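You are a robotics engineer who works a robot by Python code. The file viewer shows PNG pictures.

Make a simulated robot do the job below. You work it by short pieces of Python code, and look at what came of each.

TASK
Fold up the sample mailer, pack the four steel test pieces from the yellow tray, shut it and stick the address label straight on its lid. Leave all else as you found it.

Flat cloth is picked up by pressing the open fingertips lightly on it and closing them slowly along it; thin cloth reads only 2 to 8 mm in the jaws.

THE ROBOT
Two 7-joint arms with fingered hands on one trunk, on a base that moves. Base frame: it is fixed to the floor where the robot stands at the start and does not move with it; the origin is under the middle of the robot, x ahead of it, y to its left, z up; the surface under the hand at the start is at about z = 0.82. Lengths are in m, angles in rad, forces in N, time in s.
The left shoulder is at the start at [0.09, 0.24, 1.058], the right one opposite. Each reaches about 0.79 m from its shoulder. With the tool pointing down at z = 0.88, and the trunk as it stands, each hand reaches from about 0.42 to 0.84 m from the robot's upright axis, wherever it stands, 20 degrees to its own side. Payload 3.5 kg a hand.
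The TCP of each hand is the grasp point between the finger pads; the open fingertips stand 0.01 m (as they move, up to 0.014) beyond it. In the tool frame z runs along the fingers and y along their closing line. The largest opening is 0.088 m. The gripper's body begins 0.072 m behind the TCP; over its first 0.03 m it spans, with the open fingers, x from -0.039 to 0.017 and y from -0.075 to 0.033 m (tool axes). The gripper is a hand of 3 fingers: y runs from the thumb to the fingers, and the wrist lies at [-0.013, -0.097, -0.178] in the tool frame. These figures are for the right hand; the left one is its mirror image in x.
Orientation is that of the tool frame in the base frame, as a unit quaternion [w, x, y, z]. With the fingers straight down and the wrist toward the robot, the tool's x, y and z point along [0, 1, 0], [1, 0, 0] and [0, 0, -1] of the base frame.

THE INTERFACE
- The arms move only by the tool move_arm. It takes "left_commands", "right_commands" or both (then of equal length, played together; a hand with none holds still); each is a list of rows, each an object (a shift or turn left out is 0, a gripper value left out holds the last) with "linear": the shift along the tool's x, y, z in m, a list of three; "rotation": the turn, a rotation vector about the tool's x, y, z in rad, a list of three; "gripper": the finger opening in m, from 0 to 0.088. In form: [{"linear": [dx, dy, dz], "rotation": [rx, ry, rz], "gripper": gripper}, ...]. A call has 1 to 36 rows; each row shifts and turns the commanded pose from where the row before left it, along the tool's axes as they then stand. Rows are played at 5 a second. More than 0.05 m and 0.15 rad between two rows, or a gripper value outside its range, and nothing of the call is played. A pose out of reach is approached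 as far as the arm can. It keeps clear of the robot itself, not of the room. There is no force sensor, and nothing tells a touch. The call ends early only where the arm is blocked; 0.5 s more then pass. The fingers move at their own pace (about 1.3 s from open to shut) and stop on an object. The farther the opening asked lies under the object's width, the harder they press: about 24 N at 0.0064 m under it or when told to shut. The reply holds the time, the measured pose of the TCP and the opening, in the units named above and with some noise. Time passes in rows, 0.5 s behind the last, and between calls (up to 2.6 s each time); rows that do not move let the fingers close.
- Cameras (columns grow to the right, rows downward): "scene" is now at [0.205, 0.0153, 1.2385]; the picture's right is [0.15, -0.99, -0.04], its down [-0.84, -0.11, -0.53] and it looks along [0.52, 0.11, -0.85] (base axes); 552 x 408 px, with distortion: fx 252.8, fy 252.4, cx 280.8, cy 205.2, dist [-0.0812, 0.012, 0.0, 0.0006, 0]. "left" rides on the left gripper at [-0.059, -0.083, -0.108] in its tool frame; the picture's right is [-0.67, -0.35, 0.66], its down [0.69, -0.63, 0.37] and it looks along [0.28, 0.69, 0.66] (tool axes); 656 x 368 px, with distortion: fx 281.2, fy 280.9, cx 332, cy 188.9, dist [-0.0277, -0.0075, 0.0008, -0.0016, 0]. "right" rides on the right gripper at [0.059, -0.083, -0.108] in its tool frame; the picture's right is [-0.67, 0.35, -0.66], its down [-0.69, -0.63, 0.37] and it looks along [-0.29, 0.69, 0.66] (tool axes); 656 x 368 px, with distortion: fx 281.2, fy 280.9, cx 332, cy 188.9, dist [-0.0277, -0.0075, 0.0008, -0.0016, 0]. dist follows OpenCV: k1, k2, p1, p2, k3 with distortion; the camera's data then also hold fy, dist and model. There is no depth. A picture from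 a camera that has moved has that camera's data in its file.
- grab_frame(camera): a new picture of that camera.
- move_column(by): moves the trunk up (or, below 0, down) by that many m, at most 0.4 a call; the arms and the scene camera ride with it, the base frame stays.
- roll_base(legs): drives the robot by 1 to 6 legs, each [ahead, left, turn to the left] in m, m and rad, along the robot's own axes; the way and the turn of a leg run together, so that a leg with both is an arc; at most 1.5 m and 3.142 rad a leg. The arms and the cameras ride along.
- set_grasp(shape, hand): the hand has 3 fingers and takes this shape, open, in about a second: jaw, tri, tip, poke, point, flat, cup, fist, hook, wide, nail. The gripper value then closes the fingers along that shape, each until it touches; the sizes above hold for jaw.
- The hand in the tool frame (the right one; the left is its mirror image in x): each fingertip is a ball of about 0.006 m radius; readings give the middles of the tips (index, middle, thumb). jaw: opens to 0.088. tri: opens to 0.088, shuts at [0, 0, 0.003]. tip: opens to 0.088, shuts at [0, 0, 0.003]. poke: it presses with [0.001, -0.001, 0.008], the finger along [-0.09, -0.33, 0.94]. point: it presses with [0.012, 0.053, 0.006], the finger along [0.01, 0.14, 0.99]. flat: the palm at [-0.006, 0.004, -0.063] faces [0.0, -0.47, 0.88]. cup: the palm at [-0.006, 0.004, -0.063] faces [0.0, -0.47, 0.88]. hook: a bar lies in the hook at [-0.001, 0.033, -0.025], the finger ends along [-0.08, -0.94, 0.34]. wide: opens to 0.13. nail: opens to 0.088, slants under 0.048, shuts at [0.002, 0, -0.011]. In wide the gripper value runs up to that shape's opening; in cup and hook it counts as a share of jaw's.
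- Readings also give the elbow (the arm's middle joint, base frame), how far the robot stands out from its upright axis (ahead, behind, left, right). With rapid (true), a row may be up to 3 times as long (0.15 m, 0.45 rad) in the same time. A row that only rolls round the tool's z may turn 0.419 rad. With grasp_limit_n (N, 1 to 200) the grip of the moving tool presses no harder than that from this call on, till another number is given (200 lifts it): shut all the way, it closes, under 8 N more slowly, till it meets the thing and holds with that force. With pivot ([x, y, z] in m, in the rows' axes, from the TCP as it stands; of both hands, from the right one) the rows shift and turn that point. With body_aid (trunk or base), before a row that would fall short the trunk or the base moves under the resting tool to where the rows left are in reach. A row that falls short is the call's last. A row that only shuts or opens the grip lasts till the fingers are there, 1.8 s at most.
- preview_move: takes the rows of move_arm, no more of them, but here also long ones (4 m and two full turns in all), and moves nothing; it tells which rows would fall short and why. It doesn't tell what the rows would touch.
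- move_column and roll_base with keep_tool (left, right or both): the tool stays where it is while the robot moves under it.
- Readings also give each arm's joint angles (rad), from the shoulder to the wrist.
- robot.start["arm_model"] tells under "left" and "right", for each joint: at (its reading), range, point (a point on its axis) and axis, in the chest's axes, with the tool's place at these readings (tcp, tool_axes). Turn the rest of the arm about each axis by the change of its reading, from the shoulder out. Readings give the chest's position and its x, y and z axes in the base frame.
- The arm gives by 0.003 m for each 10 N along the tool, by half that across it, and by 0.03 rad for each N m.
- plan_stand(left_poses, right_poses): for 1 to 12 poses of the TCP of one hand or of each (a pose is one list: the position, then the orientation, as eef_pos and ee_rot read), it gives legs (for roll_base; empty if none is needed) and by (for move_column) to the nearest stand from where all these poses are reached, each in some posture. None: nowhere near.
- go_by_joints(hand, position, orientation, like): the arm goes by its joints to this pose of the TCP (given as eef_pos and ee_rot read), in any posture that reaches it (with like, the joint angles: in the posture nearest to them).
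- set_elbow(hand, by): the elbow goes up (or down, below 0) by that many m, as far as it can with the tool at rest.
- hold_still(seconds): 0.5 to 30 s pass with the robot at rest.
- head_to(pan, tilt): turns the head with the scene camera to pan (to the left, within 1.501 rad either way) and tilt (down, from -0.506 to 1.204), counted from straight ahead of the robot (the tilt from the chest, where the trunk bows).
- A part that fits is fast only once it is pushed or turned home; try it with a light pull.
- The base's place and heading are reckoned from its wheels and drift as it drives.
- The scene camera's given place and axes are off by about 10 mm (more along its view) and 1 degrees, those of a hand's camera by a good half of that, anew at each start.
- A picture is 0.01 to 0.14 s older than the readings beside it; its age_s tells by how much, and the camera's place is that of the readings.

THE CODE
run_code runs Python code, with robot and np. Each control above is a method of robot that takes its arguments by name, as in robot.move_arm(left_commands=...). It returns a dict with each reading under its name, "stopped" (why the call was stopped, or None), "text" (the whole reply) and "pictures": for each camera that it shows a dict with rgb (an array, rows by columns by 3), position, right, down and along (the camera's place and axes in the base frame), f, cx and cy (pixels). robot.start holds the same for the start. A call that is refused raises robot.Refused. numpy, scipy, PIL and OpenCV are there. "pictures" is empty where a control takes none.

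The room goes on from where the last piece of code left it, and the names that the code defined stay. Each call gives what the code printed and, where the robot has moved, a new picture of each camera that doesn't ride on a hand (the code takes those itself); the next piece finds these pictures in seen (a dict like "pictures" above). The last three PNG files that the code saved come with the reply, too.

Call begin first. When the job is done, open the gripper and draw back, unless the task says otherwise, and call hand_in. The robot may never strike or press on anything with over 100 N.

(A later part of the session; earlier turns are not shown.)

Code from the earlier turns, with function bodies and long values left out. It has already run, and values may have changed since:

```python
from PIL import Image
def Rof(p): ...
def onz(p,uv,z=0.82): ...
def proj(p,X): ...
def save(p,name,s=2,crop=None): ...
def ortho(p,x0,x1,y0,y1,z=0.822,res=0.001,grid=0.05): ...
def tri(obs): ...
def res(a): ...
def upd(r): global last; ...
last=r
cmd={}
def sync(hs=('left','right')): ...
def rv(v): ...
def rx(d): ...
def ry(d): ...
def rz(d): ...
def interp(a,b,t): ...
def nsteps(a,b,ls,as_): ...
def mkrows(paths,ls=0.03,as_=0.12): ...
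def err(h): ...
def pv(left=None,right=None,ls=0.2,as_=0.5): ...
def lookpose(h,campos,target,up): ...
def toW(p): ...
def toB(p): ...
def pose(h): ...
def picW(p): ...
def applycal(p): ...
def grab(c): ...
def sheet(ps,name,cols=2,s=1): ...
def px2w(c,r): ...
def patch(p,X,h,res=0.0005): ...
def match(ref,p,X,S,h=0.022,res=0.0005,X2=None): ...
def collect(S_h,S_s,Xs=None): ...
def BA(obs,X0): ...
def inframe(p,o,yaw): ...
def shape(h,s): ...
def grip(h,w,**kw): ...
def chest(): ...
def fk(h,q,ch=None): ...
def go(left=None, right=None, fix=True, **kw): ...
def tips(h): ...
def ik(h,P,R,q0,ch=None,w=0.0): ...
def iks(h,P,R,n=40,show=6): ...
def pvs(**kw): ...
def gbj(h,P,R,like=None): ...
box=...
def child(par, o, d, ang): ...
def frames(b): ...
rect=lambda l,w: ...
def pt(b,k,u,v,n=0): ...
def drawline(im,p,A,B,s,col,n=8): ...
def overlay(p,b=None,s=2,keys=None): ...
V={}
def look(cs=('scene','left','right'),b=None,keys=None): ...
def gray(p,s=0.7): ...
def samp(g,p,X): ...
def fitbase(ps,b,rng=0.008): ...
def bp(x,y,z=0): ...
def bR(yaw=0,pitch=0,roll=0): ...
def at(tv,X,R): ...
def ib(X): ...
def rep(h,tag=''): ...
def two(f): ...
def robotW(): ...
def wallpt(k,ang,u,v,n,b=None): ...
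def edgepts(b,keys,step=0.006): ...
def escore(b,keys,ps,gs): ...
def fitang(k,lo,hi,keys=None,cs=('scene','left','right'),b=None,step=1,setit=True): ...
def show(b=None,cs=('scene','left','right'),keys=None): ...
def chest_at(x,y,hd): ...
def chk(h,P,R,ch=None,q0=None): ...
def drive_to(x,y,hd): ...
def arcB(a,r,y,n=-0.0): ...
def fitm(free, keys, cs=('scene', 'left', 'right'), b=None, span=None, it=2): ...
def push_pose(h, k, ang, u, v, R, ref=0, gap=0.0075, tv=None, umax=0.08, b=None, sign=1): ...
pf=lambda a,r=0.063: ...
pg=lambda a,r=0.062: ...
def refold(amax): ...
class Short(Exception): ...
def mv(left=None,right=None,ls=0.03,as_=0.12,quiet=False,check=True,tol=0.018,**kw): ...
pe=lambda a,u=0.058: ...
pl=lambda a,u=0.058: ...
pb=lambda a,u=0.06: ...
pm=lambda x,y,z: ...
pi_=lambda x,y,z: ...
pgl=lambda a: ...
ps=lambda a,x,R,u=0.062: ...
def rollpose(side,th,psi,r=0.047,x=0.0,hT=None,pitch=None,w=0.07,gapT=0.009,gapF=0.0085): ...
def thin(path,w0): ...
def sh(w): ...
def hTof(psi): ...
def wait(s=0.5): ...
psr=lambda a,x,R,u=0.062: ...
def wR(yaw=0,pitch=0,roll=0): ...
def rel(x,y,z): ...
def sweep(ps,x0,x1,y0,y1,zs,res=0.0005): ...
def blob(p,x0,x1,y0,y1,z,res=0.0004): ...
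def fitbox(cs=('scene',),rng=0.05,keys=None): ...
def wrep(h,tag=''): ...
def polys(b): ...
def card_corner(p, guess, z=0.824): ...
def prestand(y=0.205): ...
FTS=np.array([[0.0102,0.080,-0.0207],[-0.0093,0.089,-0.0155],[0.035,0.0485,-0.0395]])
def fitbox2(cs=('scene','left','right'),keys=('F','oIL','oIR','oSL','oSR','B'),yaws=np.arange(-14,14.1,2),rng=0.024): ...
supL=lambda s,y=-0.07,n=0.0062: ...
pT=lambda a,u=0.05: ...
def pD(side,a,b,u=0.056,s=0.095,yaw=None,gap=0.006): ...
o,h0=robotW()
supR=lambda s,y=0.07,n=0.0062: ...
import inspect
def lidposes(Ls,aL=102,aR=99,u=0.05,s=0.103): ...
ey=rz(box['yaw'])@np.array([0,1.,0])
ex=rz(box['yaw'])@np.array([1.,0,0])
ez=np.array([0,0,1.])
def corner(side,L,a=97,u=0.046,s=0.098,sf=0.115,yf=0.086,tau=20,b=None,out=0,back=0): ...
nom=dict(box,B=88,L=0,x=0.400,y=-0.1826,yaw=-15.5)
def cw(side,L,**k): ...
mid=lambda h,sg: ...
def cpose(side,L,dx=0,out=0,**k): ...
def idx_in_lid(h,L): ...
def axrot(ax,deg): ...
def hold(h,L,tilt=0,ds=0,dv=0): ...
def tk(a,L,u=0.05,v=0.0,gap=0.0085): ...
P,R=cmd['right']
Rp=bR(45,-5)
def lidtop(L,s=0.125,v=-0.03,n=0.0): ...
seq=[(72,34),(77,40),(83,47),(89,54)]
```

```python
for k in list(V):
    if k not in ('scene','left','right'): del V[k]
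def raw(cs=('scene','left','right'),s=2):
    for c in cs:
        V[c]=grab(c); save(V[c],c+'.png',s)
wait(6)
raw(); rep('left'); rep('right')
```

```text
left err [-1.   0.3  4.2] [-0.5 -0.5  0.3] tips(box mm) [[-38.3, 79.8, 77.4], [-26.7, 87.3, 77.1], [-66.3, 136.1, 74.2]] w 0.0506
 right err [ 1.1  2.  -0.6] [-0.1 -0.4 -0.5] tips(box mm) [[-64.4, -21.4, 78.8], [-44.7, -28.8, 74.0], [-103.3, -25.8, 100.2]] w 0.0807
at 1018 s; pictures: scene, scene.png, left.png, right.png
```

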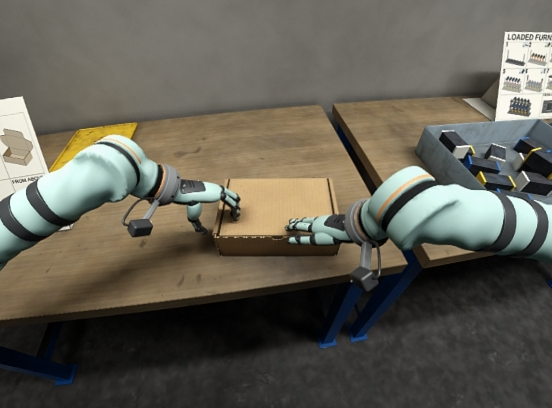

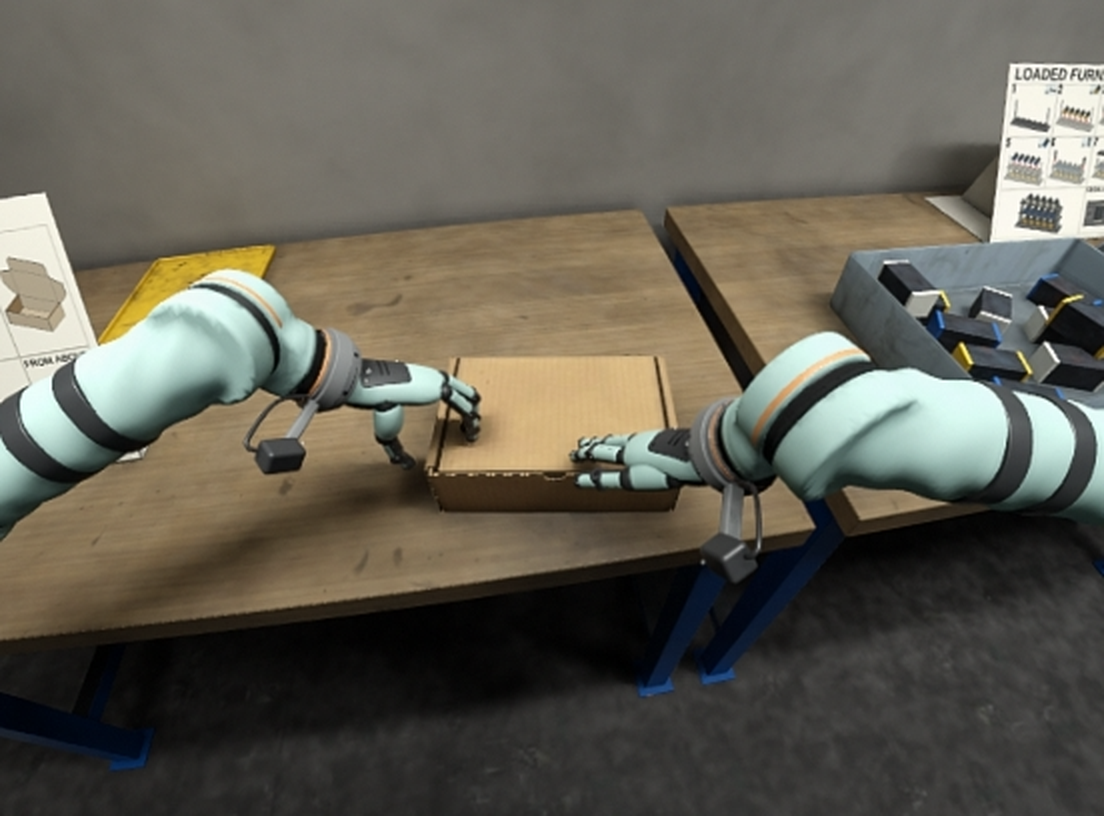

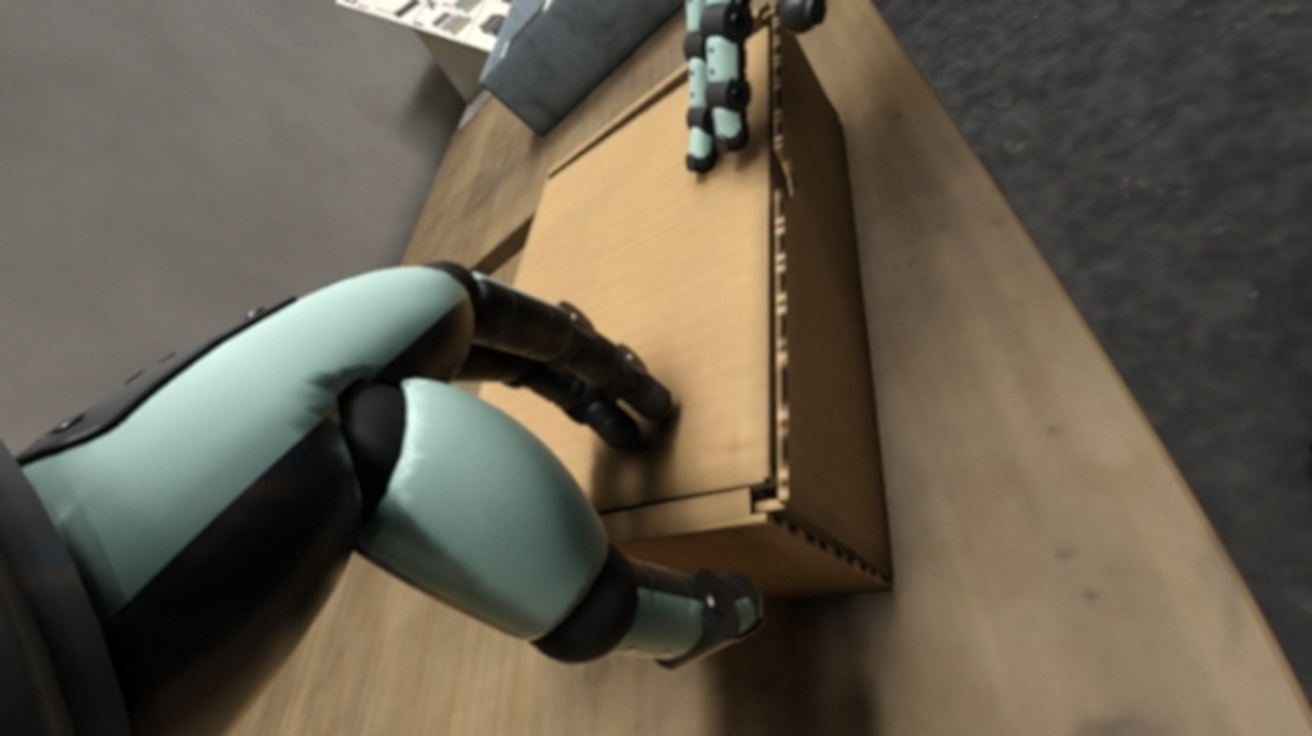

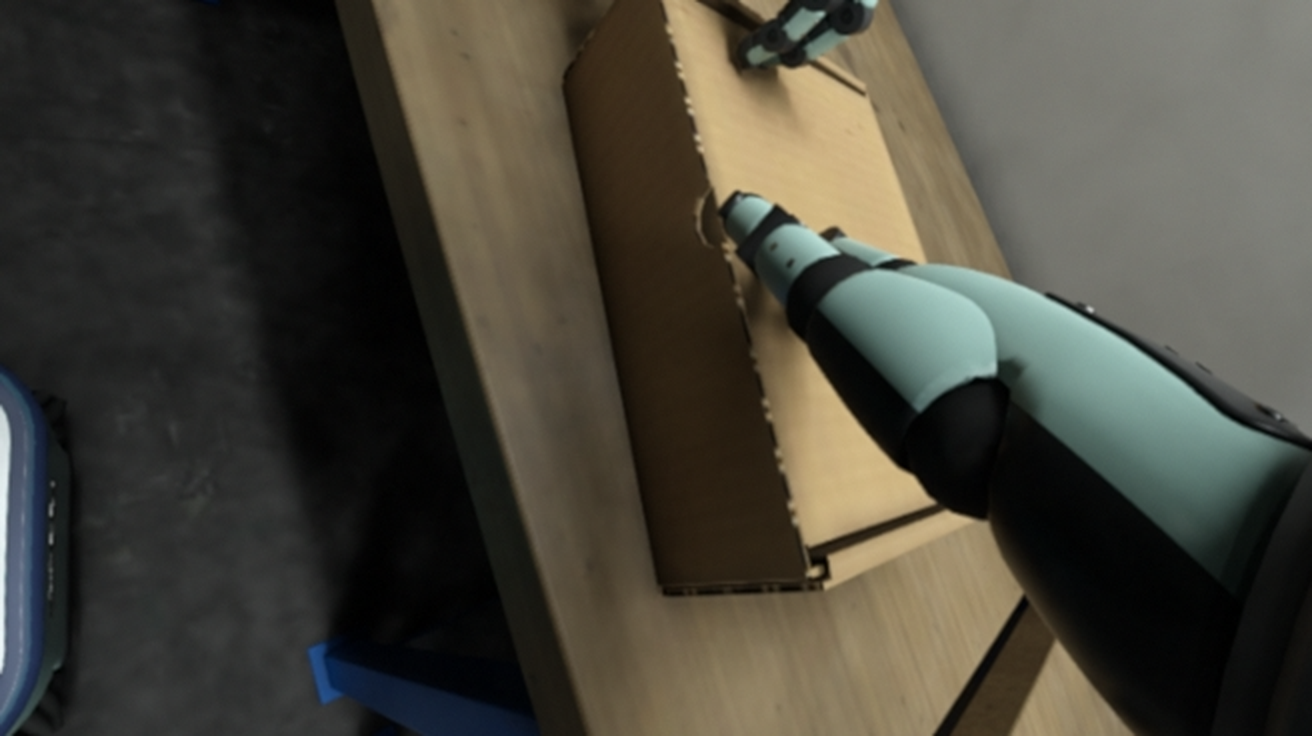

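```python
PL,RL=cmd['left']; PR,RR=cmd['right']
mv(left=(PL+0.012*ez,RL),right=(PR+0.012*ez,RR),ls=0.002,quiet=True)
mv(left=(PL+0.05*ez,RL),right=(PR+0.05*ez,RR),ls=0.008,quiet=True)
wait(3)
raw(); fitang('L',75,100,keys=['L','oL'])
```

```text
L [(95.0, 2715), (84.0, 1767), (75.0, 1627)] median 1710
at 1024 s; pictures: scene, scene.png, left.png, right.png
```

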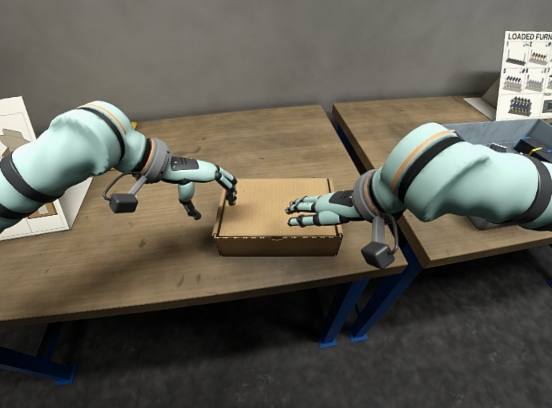

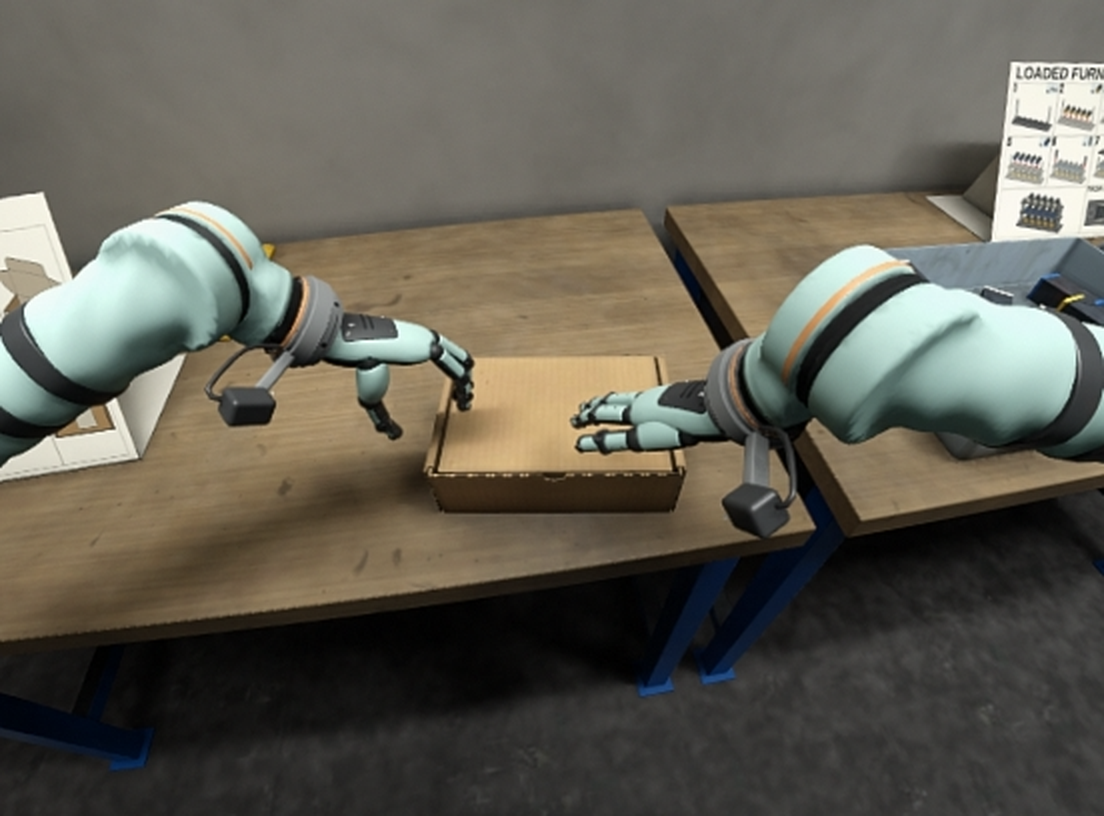

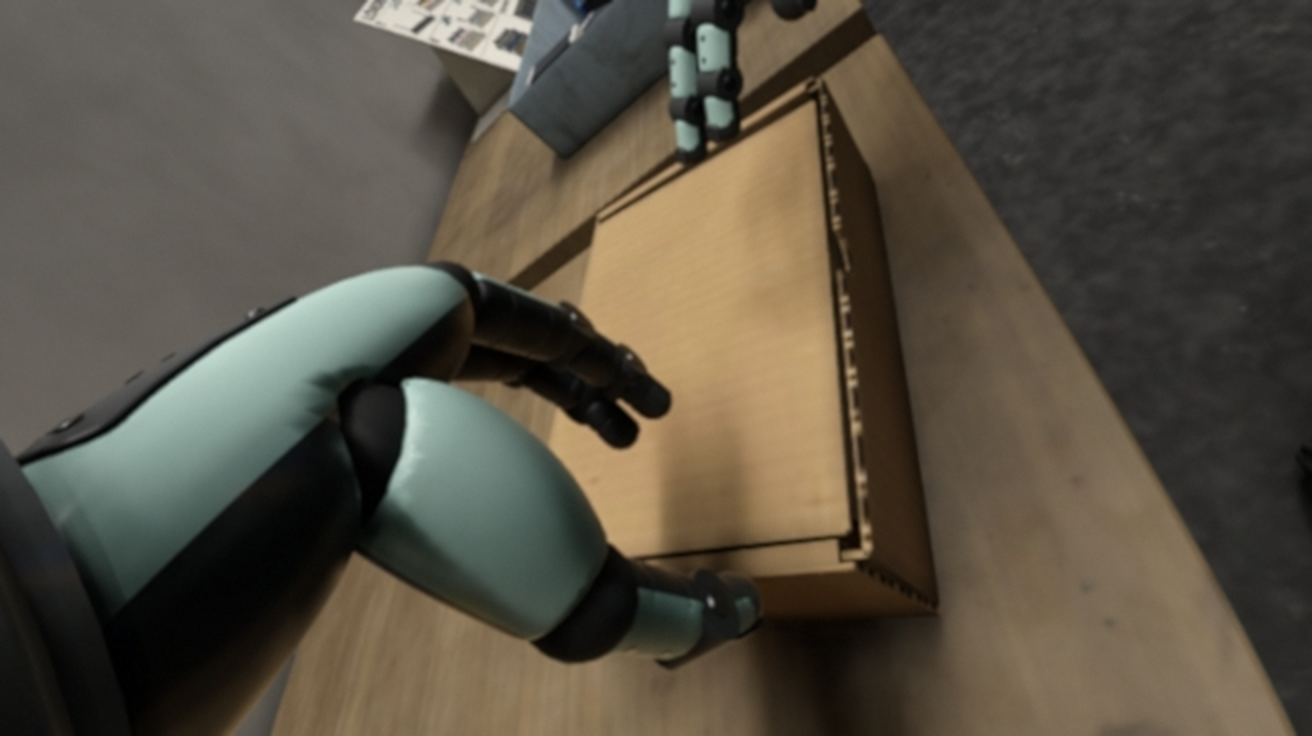

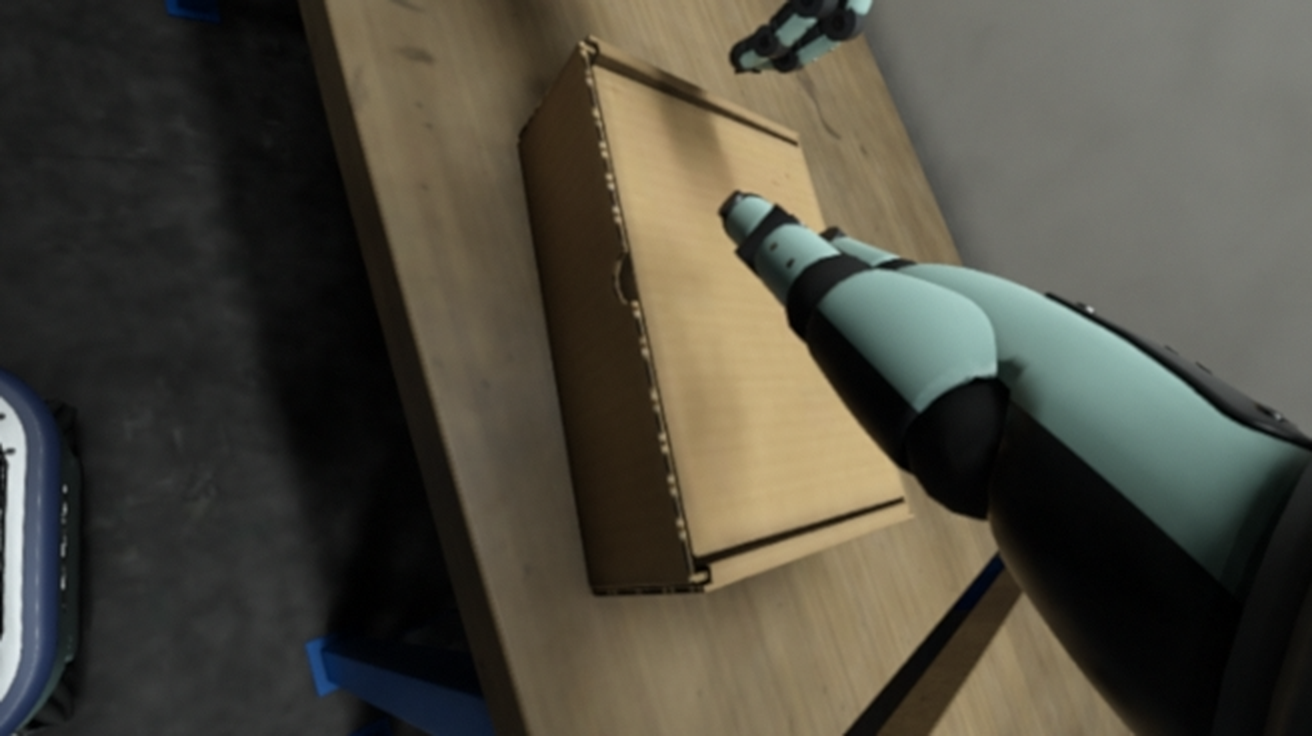

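```python
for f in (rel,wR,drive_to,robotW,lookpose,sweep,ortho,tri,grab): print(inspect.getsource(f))
PL,RL=cmd['left']; PR,RR=cmd['right']
mv(left=(PL+0.05*ez+0.02*ey,RL),right=(PR+0.06*ez-0.03*ey,RR),quiet=True)
shape('right','jaw')
h0=robotW()[2]; print(robotW())
mv(left=(rel(0.46,0.2,1.0),wR(h0-50,10),0.05),right=(rel(0.46,-0.2,1.0),wR(h0+50,10),0.05),quiet=True)
wrep('left');wrep('right')
upd(robot.head_to(pan=0.8,tilt=0.45)); raw(('scene',))
```

```text
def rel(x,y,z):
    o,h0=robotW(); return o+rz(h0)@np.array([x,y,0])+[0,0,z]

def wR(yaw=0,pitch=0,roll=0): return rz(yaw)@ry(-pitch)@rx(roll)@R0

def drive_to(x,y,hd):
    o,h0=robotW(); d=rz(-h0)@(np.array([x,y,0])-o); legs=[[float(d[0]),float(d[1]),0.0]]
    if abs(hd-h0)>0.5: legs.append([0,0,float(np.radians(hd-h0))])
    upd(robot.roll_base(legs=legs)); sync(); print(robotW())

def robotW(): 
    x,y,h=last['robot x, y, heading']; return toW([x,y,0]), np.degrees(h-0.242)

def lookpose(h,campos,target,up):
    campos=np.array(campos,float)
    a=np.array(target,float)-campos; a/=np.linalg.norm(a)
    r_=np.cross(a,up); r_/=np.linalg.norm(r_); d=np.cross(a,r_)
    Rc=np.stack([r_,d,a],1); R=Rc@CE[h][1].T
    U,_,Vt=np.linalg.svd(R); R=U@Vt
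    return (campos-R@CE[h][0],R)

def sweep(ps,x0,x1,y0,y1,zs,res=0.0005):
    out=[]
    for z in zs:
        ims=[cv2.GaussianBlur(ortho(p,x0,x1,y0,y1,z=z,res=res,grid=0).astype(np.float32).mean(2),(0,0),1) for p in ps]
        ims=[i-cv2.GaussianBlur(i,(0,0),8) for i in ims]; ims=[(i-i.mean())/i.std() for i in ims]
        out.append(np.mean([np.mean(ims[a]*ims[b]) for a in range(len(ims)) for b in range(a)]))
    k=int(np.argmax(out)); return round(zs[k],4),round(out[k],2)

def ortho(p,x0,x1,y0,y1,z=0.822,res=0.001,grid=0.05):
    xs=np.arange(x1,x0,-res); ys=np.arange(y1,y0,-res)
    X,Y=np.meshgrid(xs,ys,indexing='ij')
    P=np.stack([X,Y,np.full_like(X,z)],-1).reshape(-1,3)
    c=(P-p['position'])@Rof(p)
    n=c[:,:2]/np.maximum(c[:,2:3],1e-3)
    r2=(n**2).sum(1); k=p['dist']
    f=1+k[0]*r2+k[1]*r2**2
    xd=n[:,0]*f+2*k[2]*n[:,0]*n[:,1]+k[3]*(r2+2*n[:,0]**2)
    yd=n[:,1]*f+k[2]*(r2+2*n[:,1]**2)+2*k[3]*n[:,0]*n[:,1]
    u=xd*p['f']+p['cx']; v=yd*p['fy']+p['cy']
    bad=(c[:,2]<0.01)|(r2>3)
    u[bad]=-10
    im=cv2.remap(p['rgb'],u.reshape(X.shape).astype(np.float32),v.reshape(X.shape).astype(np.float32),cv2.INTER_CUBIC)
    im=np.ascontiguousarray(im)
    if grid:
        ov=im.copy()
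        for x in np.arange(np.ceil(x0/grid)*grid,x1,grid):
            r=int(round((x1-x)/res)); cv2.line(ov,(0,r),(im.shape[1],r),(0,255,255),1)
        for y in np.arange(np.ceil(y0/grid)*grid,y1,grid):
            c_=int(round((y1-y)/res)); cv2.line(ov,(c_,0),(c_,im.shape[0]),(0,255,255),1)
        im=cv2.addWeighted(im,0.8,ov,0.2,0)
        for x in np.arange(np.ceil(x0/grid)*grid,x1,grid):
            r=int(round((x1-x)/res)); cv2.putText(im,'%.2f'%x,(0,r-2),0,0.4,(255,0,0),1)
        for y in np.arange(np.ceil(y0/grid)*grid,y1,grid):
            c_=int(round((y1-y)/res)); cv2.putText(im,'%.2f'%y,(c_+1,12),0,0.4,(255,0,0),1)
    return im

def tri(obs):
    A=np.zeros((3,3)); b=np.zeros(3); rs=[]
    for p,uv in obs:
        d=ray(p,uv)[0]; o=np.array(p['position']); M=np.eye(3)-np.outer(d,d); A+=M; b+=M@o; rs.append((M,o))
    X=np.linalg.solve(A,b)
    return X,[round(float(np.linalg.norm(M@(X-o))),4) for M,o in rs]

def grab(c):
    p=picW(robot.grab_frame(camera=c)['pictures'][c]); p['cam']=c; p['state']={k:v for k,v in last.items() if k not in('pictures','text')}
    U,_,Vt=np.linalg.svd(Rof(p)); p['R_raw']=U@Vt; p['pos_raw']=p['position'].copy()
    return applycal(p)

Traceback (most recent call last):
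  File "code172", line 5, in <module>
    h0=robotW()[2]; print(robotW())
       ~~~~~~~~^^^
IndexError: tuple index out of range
at 1027 s; pictures: scene
```

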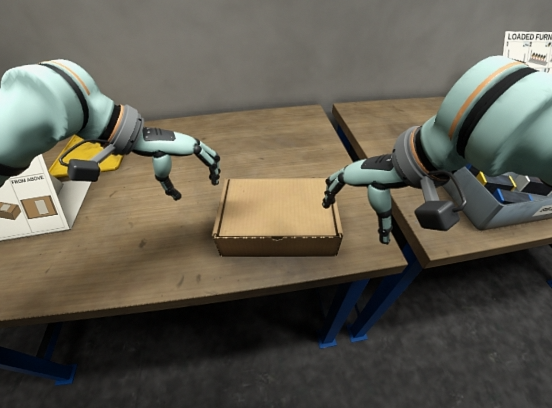

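```python
h0=robotW()[1]; print(robotW())
mv(left=(rel(0.46,0.2,1.0),wR(h0-50,10),0.05),right=(rel(0.46,-0.2,1.0),wR(h0+50,10),0.05),quiet=True)
wrep('left');wrep('right')
raw()
box['L']=93; box['F']=87
fitm(['x','y','yaw','F','L'],['F','oF','oL','oSL','oSR'],it=3)
show(box,cs=('left','right'),keys=['oF','oL','oSL','oSR'])
upd(robot.head_to(pan=0.8,tilt=0.45)); raw(('scene',))
```

```text
(array([-0.1277, -0.0389,  0.    ]), np.float64(-15.068790011940651))
 left err [0.4 1.3 0.3] [ 0.  -0.1 -0.2] tips [[377.7, 5.7, 1001.4], [390.7, 11.3, 1002.9], [355.6, 64.1, 993.4]] w 0.0502
 right err [-0.6  1.8 -1. ] [-0.1 -0.1 -0.4] tips [[286.3, -328.8, 1002.2], [294.3, -339.7, 1002.3], [239.3, -366.3, 990.5]] w 0.0496
{'x': 0.4033, 'y': -0.1819, 'yaw': -14.9, 'F': 91.2, 'L': 97.2} 4588
at 1030 s; pictures: scene, left.png, right.png, scene.png
```

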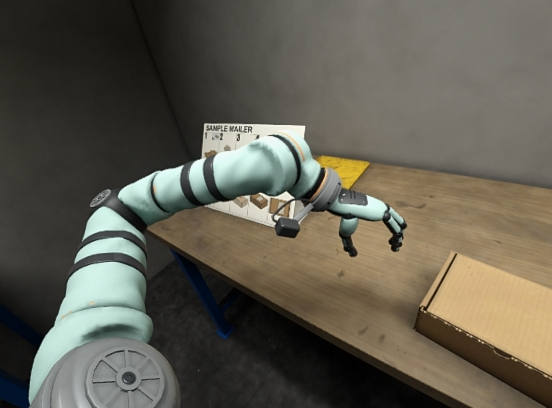

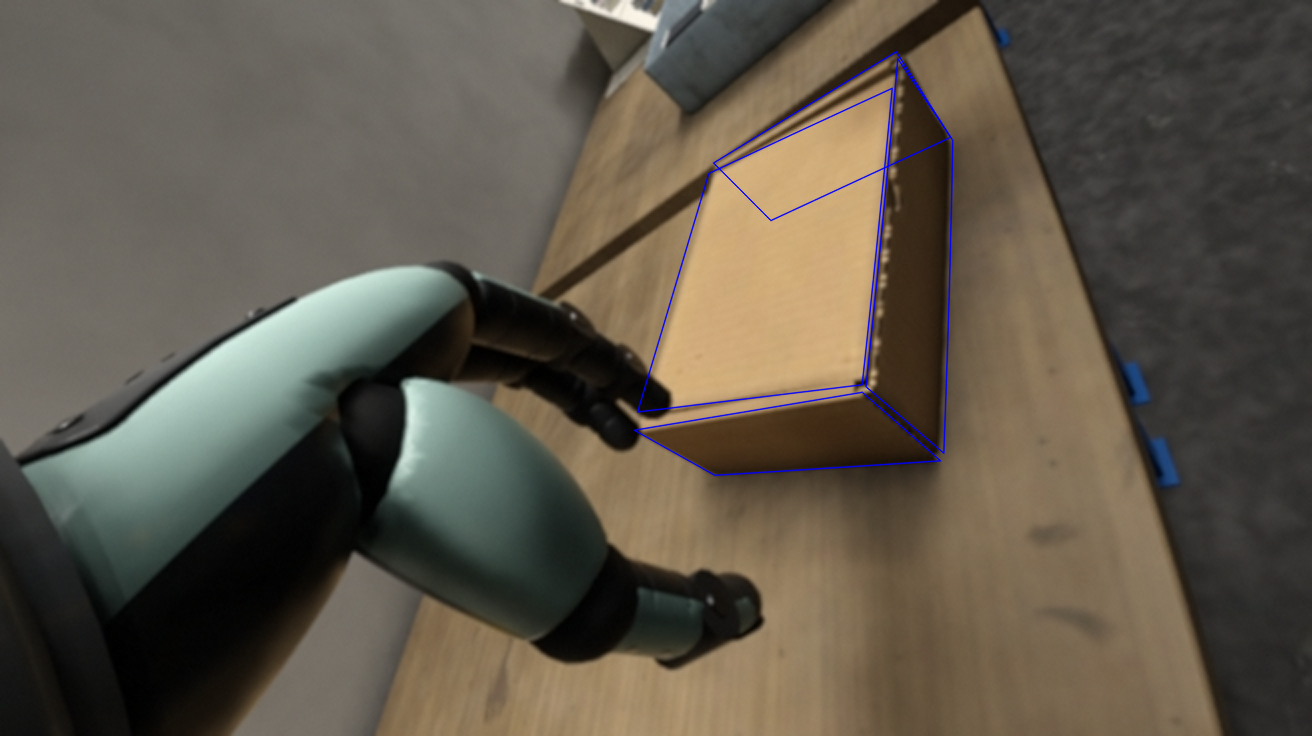

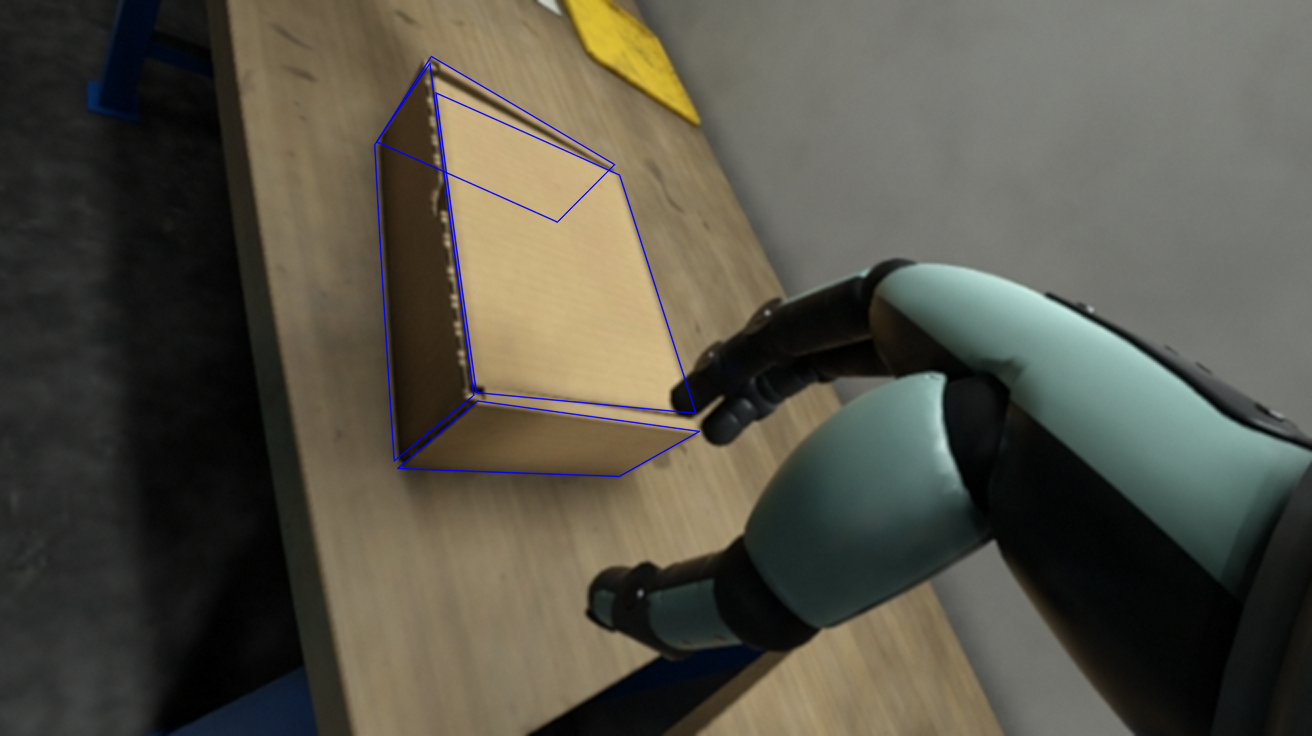

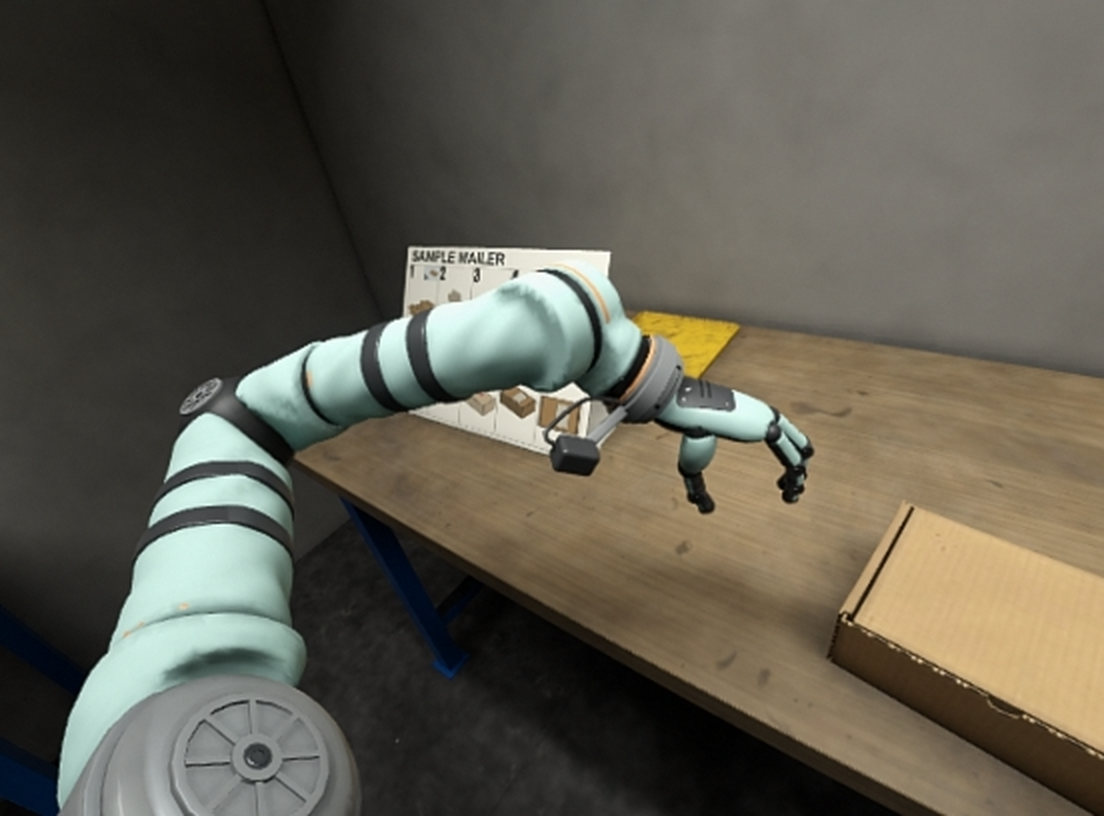

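```python
print(last['stands out'],last['trunk travel left (down, up)'],last['chest position'])
upd(robot.move_column(by=0.15)); sync()
drive_to(-0.17,0.40,0)
upd(robot.head_to(pan=0.55,tilt=0.45)); raw(('scene',))
print(last['stands out'],last['trunk travel left (down, up)'],V['scene']['position'])
```

```text
[0.507, 0.251, 0.586, 0.585] [-0.162, 0.292] [-0.0818, -0.4626, 1.083]
(array([-0.1697,  0.4136,  0.    ]), np.float64(-0.40107045659157664))
[0.507, 0.254, 0.573, 0.572] [-0.311, 0.144] [-0.0524  0.4542  1.4742]
at 1038 s; pictures: scene, scene.png
```

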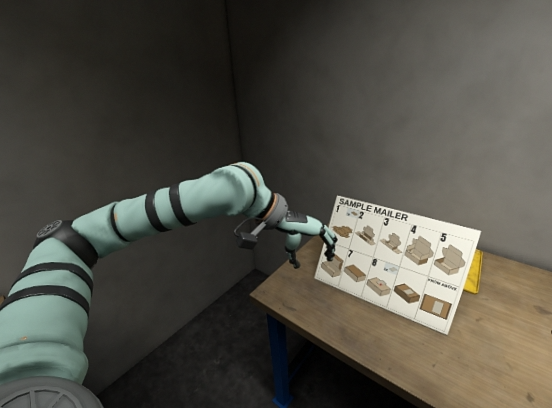

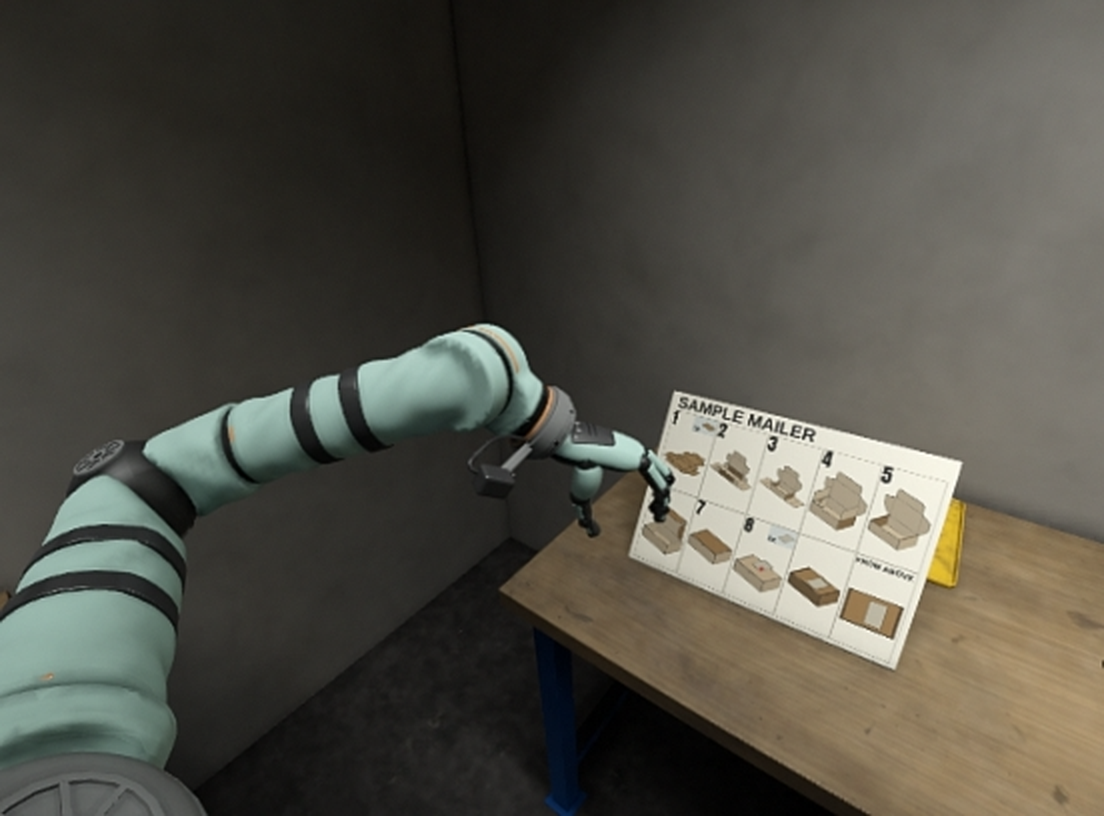

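```python
h0=robotW()[1]
mv(left=(rel(0.50,0.17,1.02),wR(h0-15,40)),right=(rel(0.50,-0.17,1.02),wR(h0+15,40)),quiet=True)
for h in ('left','right'):
    upd(robot.set_elbow(hand=h,by=-0.2)); sync()
print(last['stands out'],np.round(toW(last['left_elbow']),2),np.round(toW(last['right_elbow']),2))
S=[]
for pan,tilt in((0.6,0.6),(1.3,0.65)):
    upd(robot.head_to(pan=pan,tilt=tilt)); S.append(grab('scene')); save(S[-1],'s%d.png'%len(S),2)
o1=ortho(S[0],-0.6,1.3,0.3,1.9,z=0,res=0.003,grid=0.2); o2=ortho(S[1],-0.6,1.3,0.3,1.9,z=0,res=0.003,grid=0.2)
Image.fromarray(np.hstack([o1,o2])).save('o.png')
```

```text
[0.541, 0.254, 0.358, 0.351] [-0.08  0.71  0.94] [-0.09  0.11  0.94]
at 1044 s; pictures: scene, s1.png, s2.png, o.png
```

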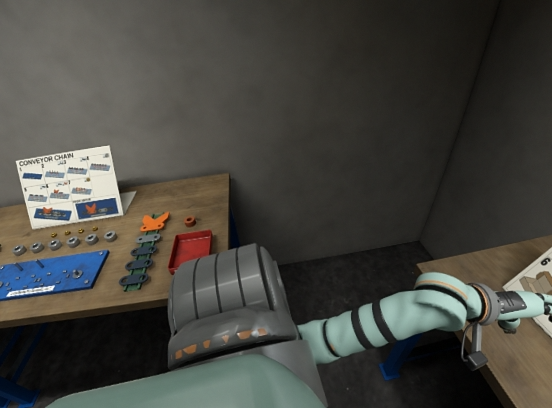

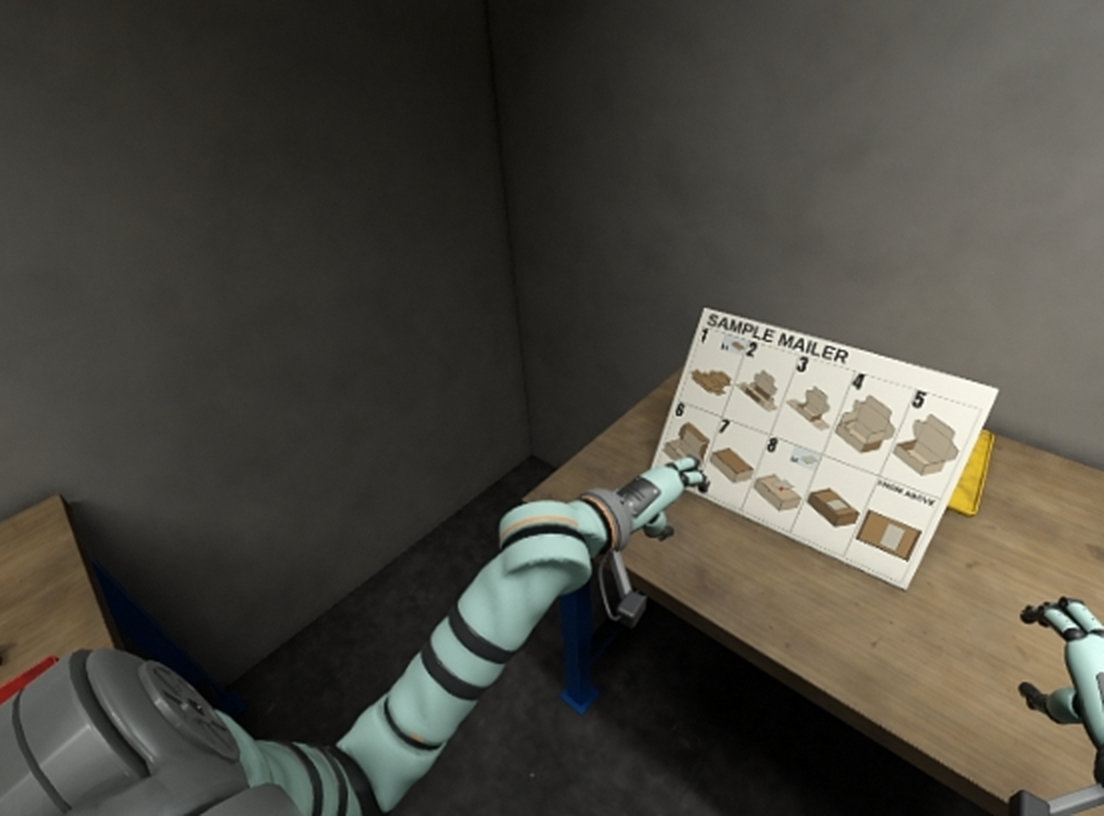

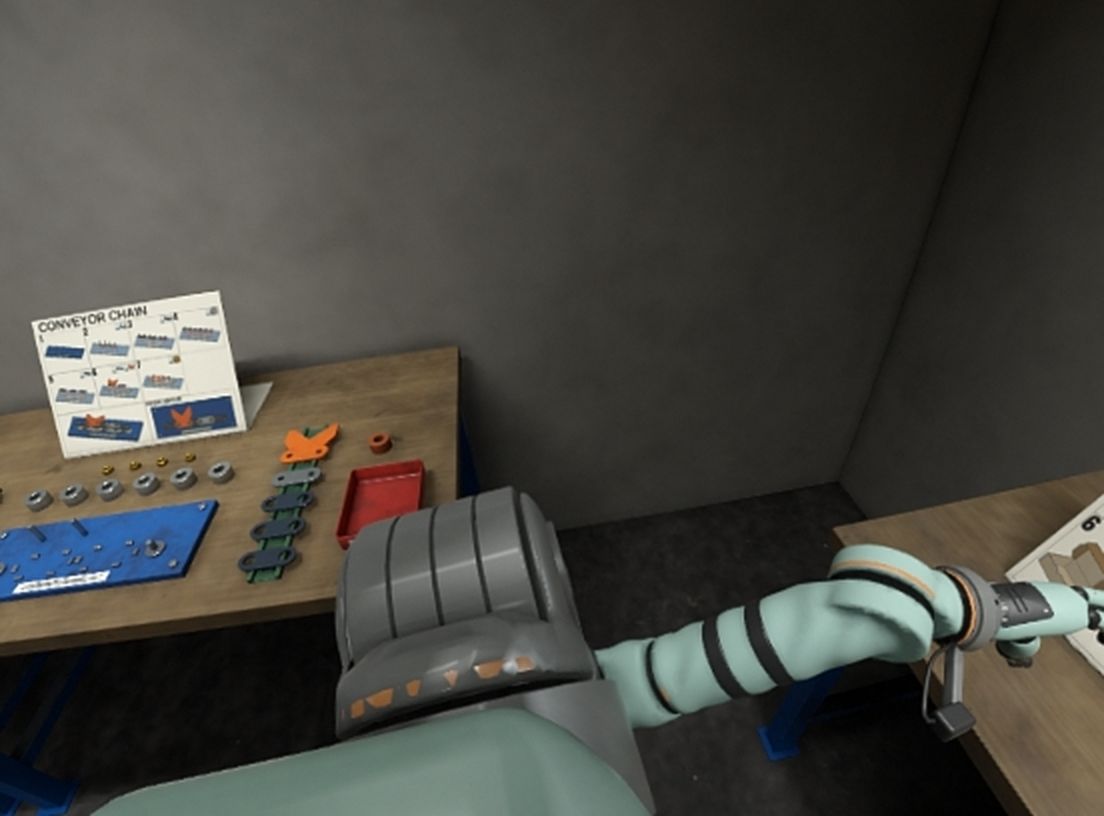

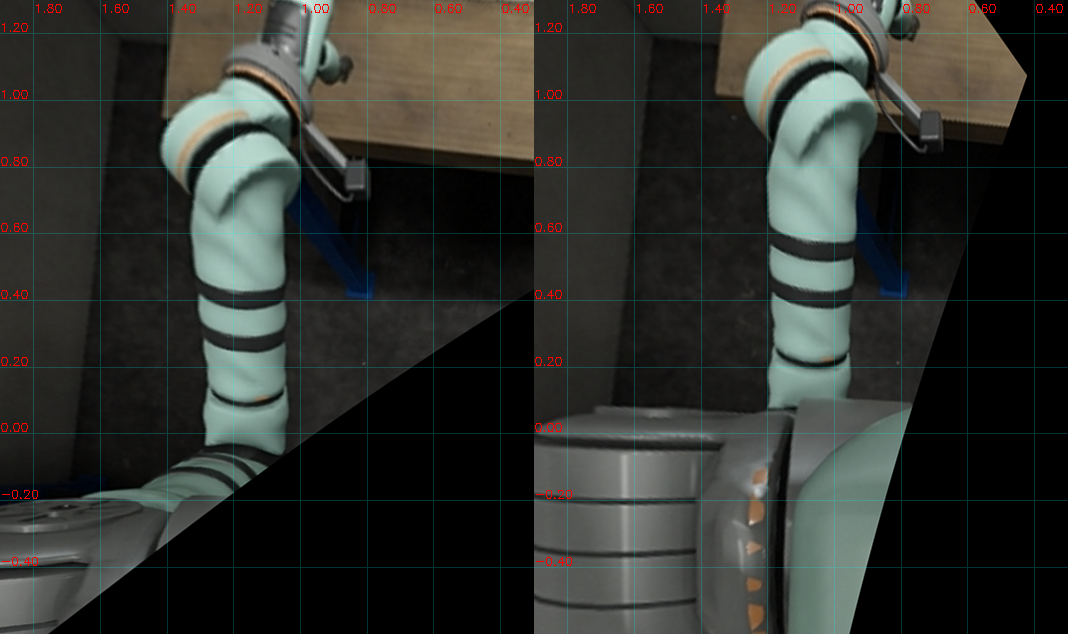

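```python
def oz(p,px,z): return np.round(onz(p,np.array(px,float)/2,z)[0],3)
print('our corner',oz(S[1],(835,527),0.822),oz(S[0],(523,497),0.822),'left edge',oz(S[1],(1100,470),0.822),oz(S[0],(675,378),0.822))
print('side bench back right',oz(S[1],(458,347),0.822),oz(S[0],(60,495),0.822),'right edge',oz(S[1],(457,490),0.822),'front edge',oz(S[1],(335,598),0.822),oz(S[1],(10,643),0.822))
print('leg foot',oz(S[1],(780,750),0),oz(S[0],(580,705),0),'room corner',oz(S[1],(838,483),0),oz(S[0],(533,456),0))
print('card bl',oz(S[1],(1005,572),0.825),'br',oz(S[0],(905,590),0.825),'tl',oz(S[0],(704,308),1.088),'tr',oz(S[0],(998,389),1.088))
# look at own base
upd(robot.head_to(pan=0,tilt=1.2)); raw(('scene',)); print(V['scene']['position'],robotW())
print(robot.start['text'][:1500])
```

```text
our corner [0.387 0.874 0.822] [0.386 0.874 0.822] left edge [0.907 0.815 0.822] [0.859 0.805 0.822]
side bench back right [-0.111  1.65   0.822] [-0.111  1.646  0.822] right edge [-0.167  1.15   0.822] front edge [-0.366  0.988  0.822] [-0.867  1.044  0.822]
leg foot [0.444 0.797 0.   ] [0.422 0.8   0.   ] room corner [1.183 1.529 0.   ] [1.174 1.523 0.   ]
card bl [0.561 0.72  0.825] br [0.524 0.298 0.825] tl [0.694 0.705 1.088] tr [0.67  0.29  1.088]
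[-0.0858  0.3988  1.4095] (array([-0.1697,  0.4136,  0.    ]), np.float64(-0.5156620156177397))
t: 0.0
left_eef_pos: [0.4368, 0.3532, 1.0897]
left_ee_rot: [0.001, 0.707, 0.707, 0.0]
left_gripper_width: 0.0876
left_shape: jaw
left_fingertips: [[-0.0048, 0.0496, 0.0018], [0.0089, 0.0505, 0.0035], [0.0009, -0.0498, 0.0006]]
left_joint angles: [0.433, 1.794, 0.471, 2.079, 2.244, -1.824, 1.278]
left_elbow: [0.1396, 0.5277, 1.1396]
right_eef_pos: [0.4008, -0.0536, 1.1105]
right_ee_rot: [0.0, 0.707, 0.707, 0.0]
right_gripper_width: 0.0873
right_shape: jaw
right_fingertips: [[0.0045, 0.0485, 0.0014], [-0.0095, 0.0493, 0.0027], [0.0001, -0.0496, 0.0012]]
right_joint angles: [2.361, 1.044, -1.22, 2.164, -2.147, 2.037, -2.168]
right_elbow: [0.3125, -0.3522, 1.2662]
trunk travel left (down, up): [-0.15, 0.305]
robot x, y, heading: [0.0003, 0.001, 0.001]
stands out: [0.501, 0.234, 0.598, 0.412]
chest position: [0.0459, 0.0022, 1.0663]
chest axes: [[0.9696, -0.0003, -0.2448], [0.0, 1.0, -0.0011], [0.2448, 0.001, 0.9696]]
head pan, tilt: [0.152, 0.77]
at 1046 s; pictures: scene, scene.png
```

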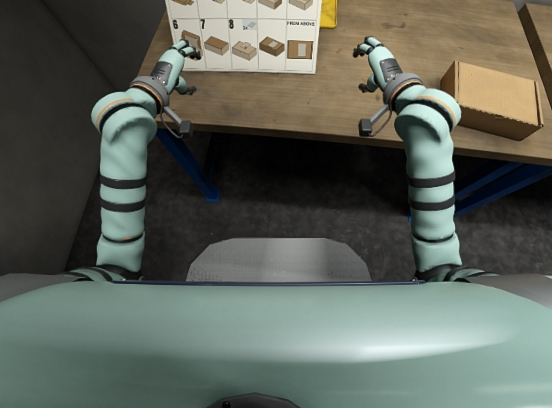

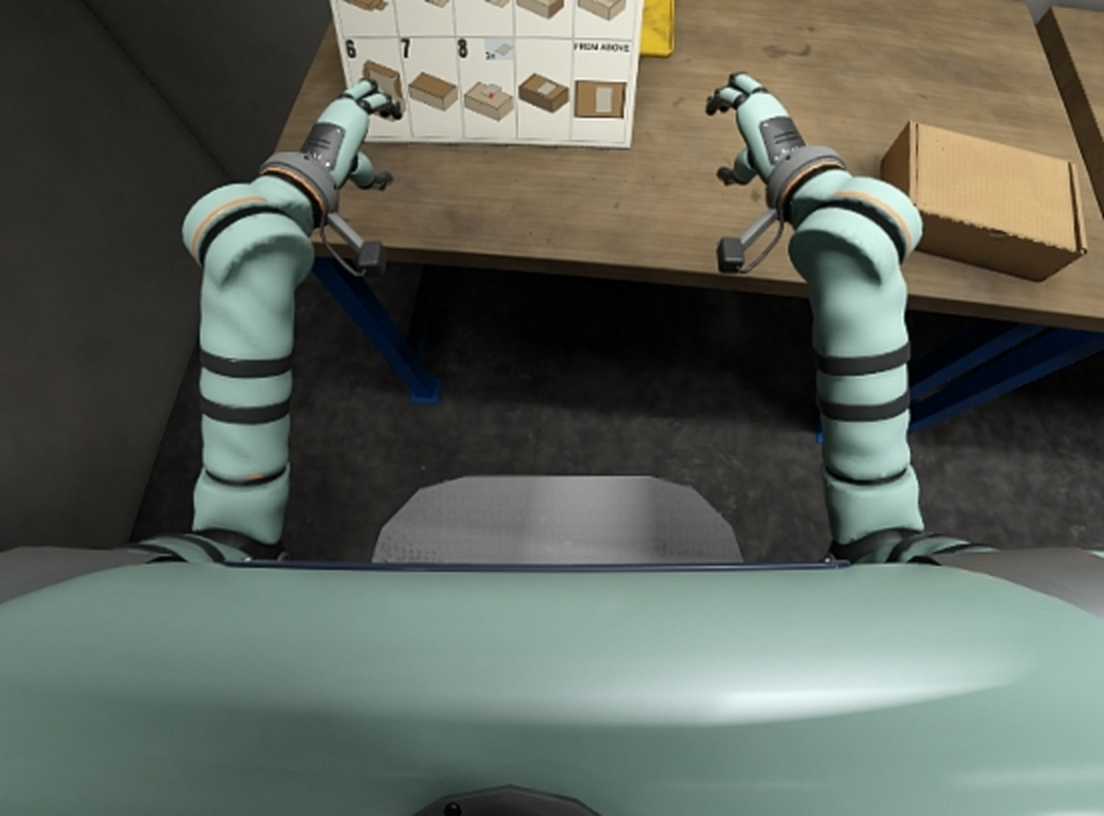

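```python
upd(robot.move_column(by=0.13)); sync()
wrep('left');wrep('right')
drive_to(0.02,0.62,0)
upd(robot.head_to(pan=0.0,tilt=0.6)); raw()
print(V['scene']['position'],last['stands out']); wrep('left')
```

```text
left err [0. 0. 0.] [0. 0. 0.] tips [[355.3, 569.0, 1164.3], [358.6, 582.8, 1165.8], [308.4, 586.6, 1126.1]] w 0.0502
 right err [0. 0. 0.] [0. 0. 0.] tips [[352.4, 249.7, 1165.3], [356.0, 236.7, 1165.6], [308.9, 234.2, 1125.0]] w 0.0499
(array([0.017 , 0.6195, 0.    ]), np.float64(-0.11459155902616475))
[0.1134 0.6082 1.5963] [0.541, 0.253, 0.384, 0.372]
 left err [0.2 1.3 0. ] [0.1 0.1 0. ] tips [[545.7, 781.6, 1166.3], [549.0, 795.3, 1167.8], [498.7, 798.8, 1128.3]] w 0.0502
at 1053 s; pictures: scene, scene.png, left.png, right.png
```

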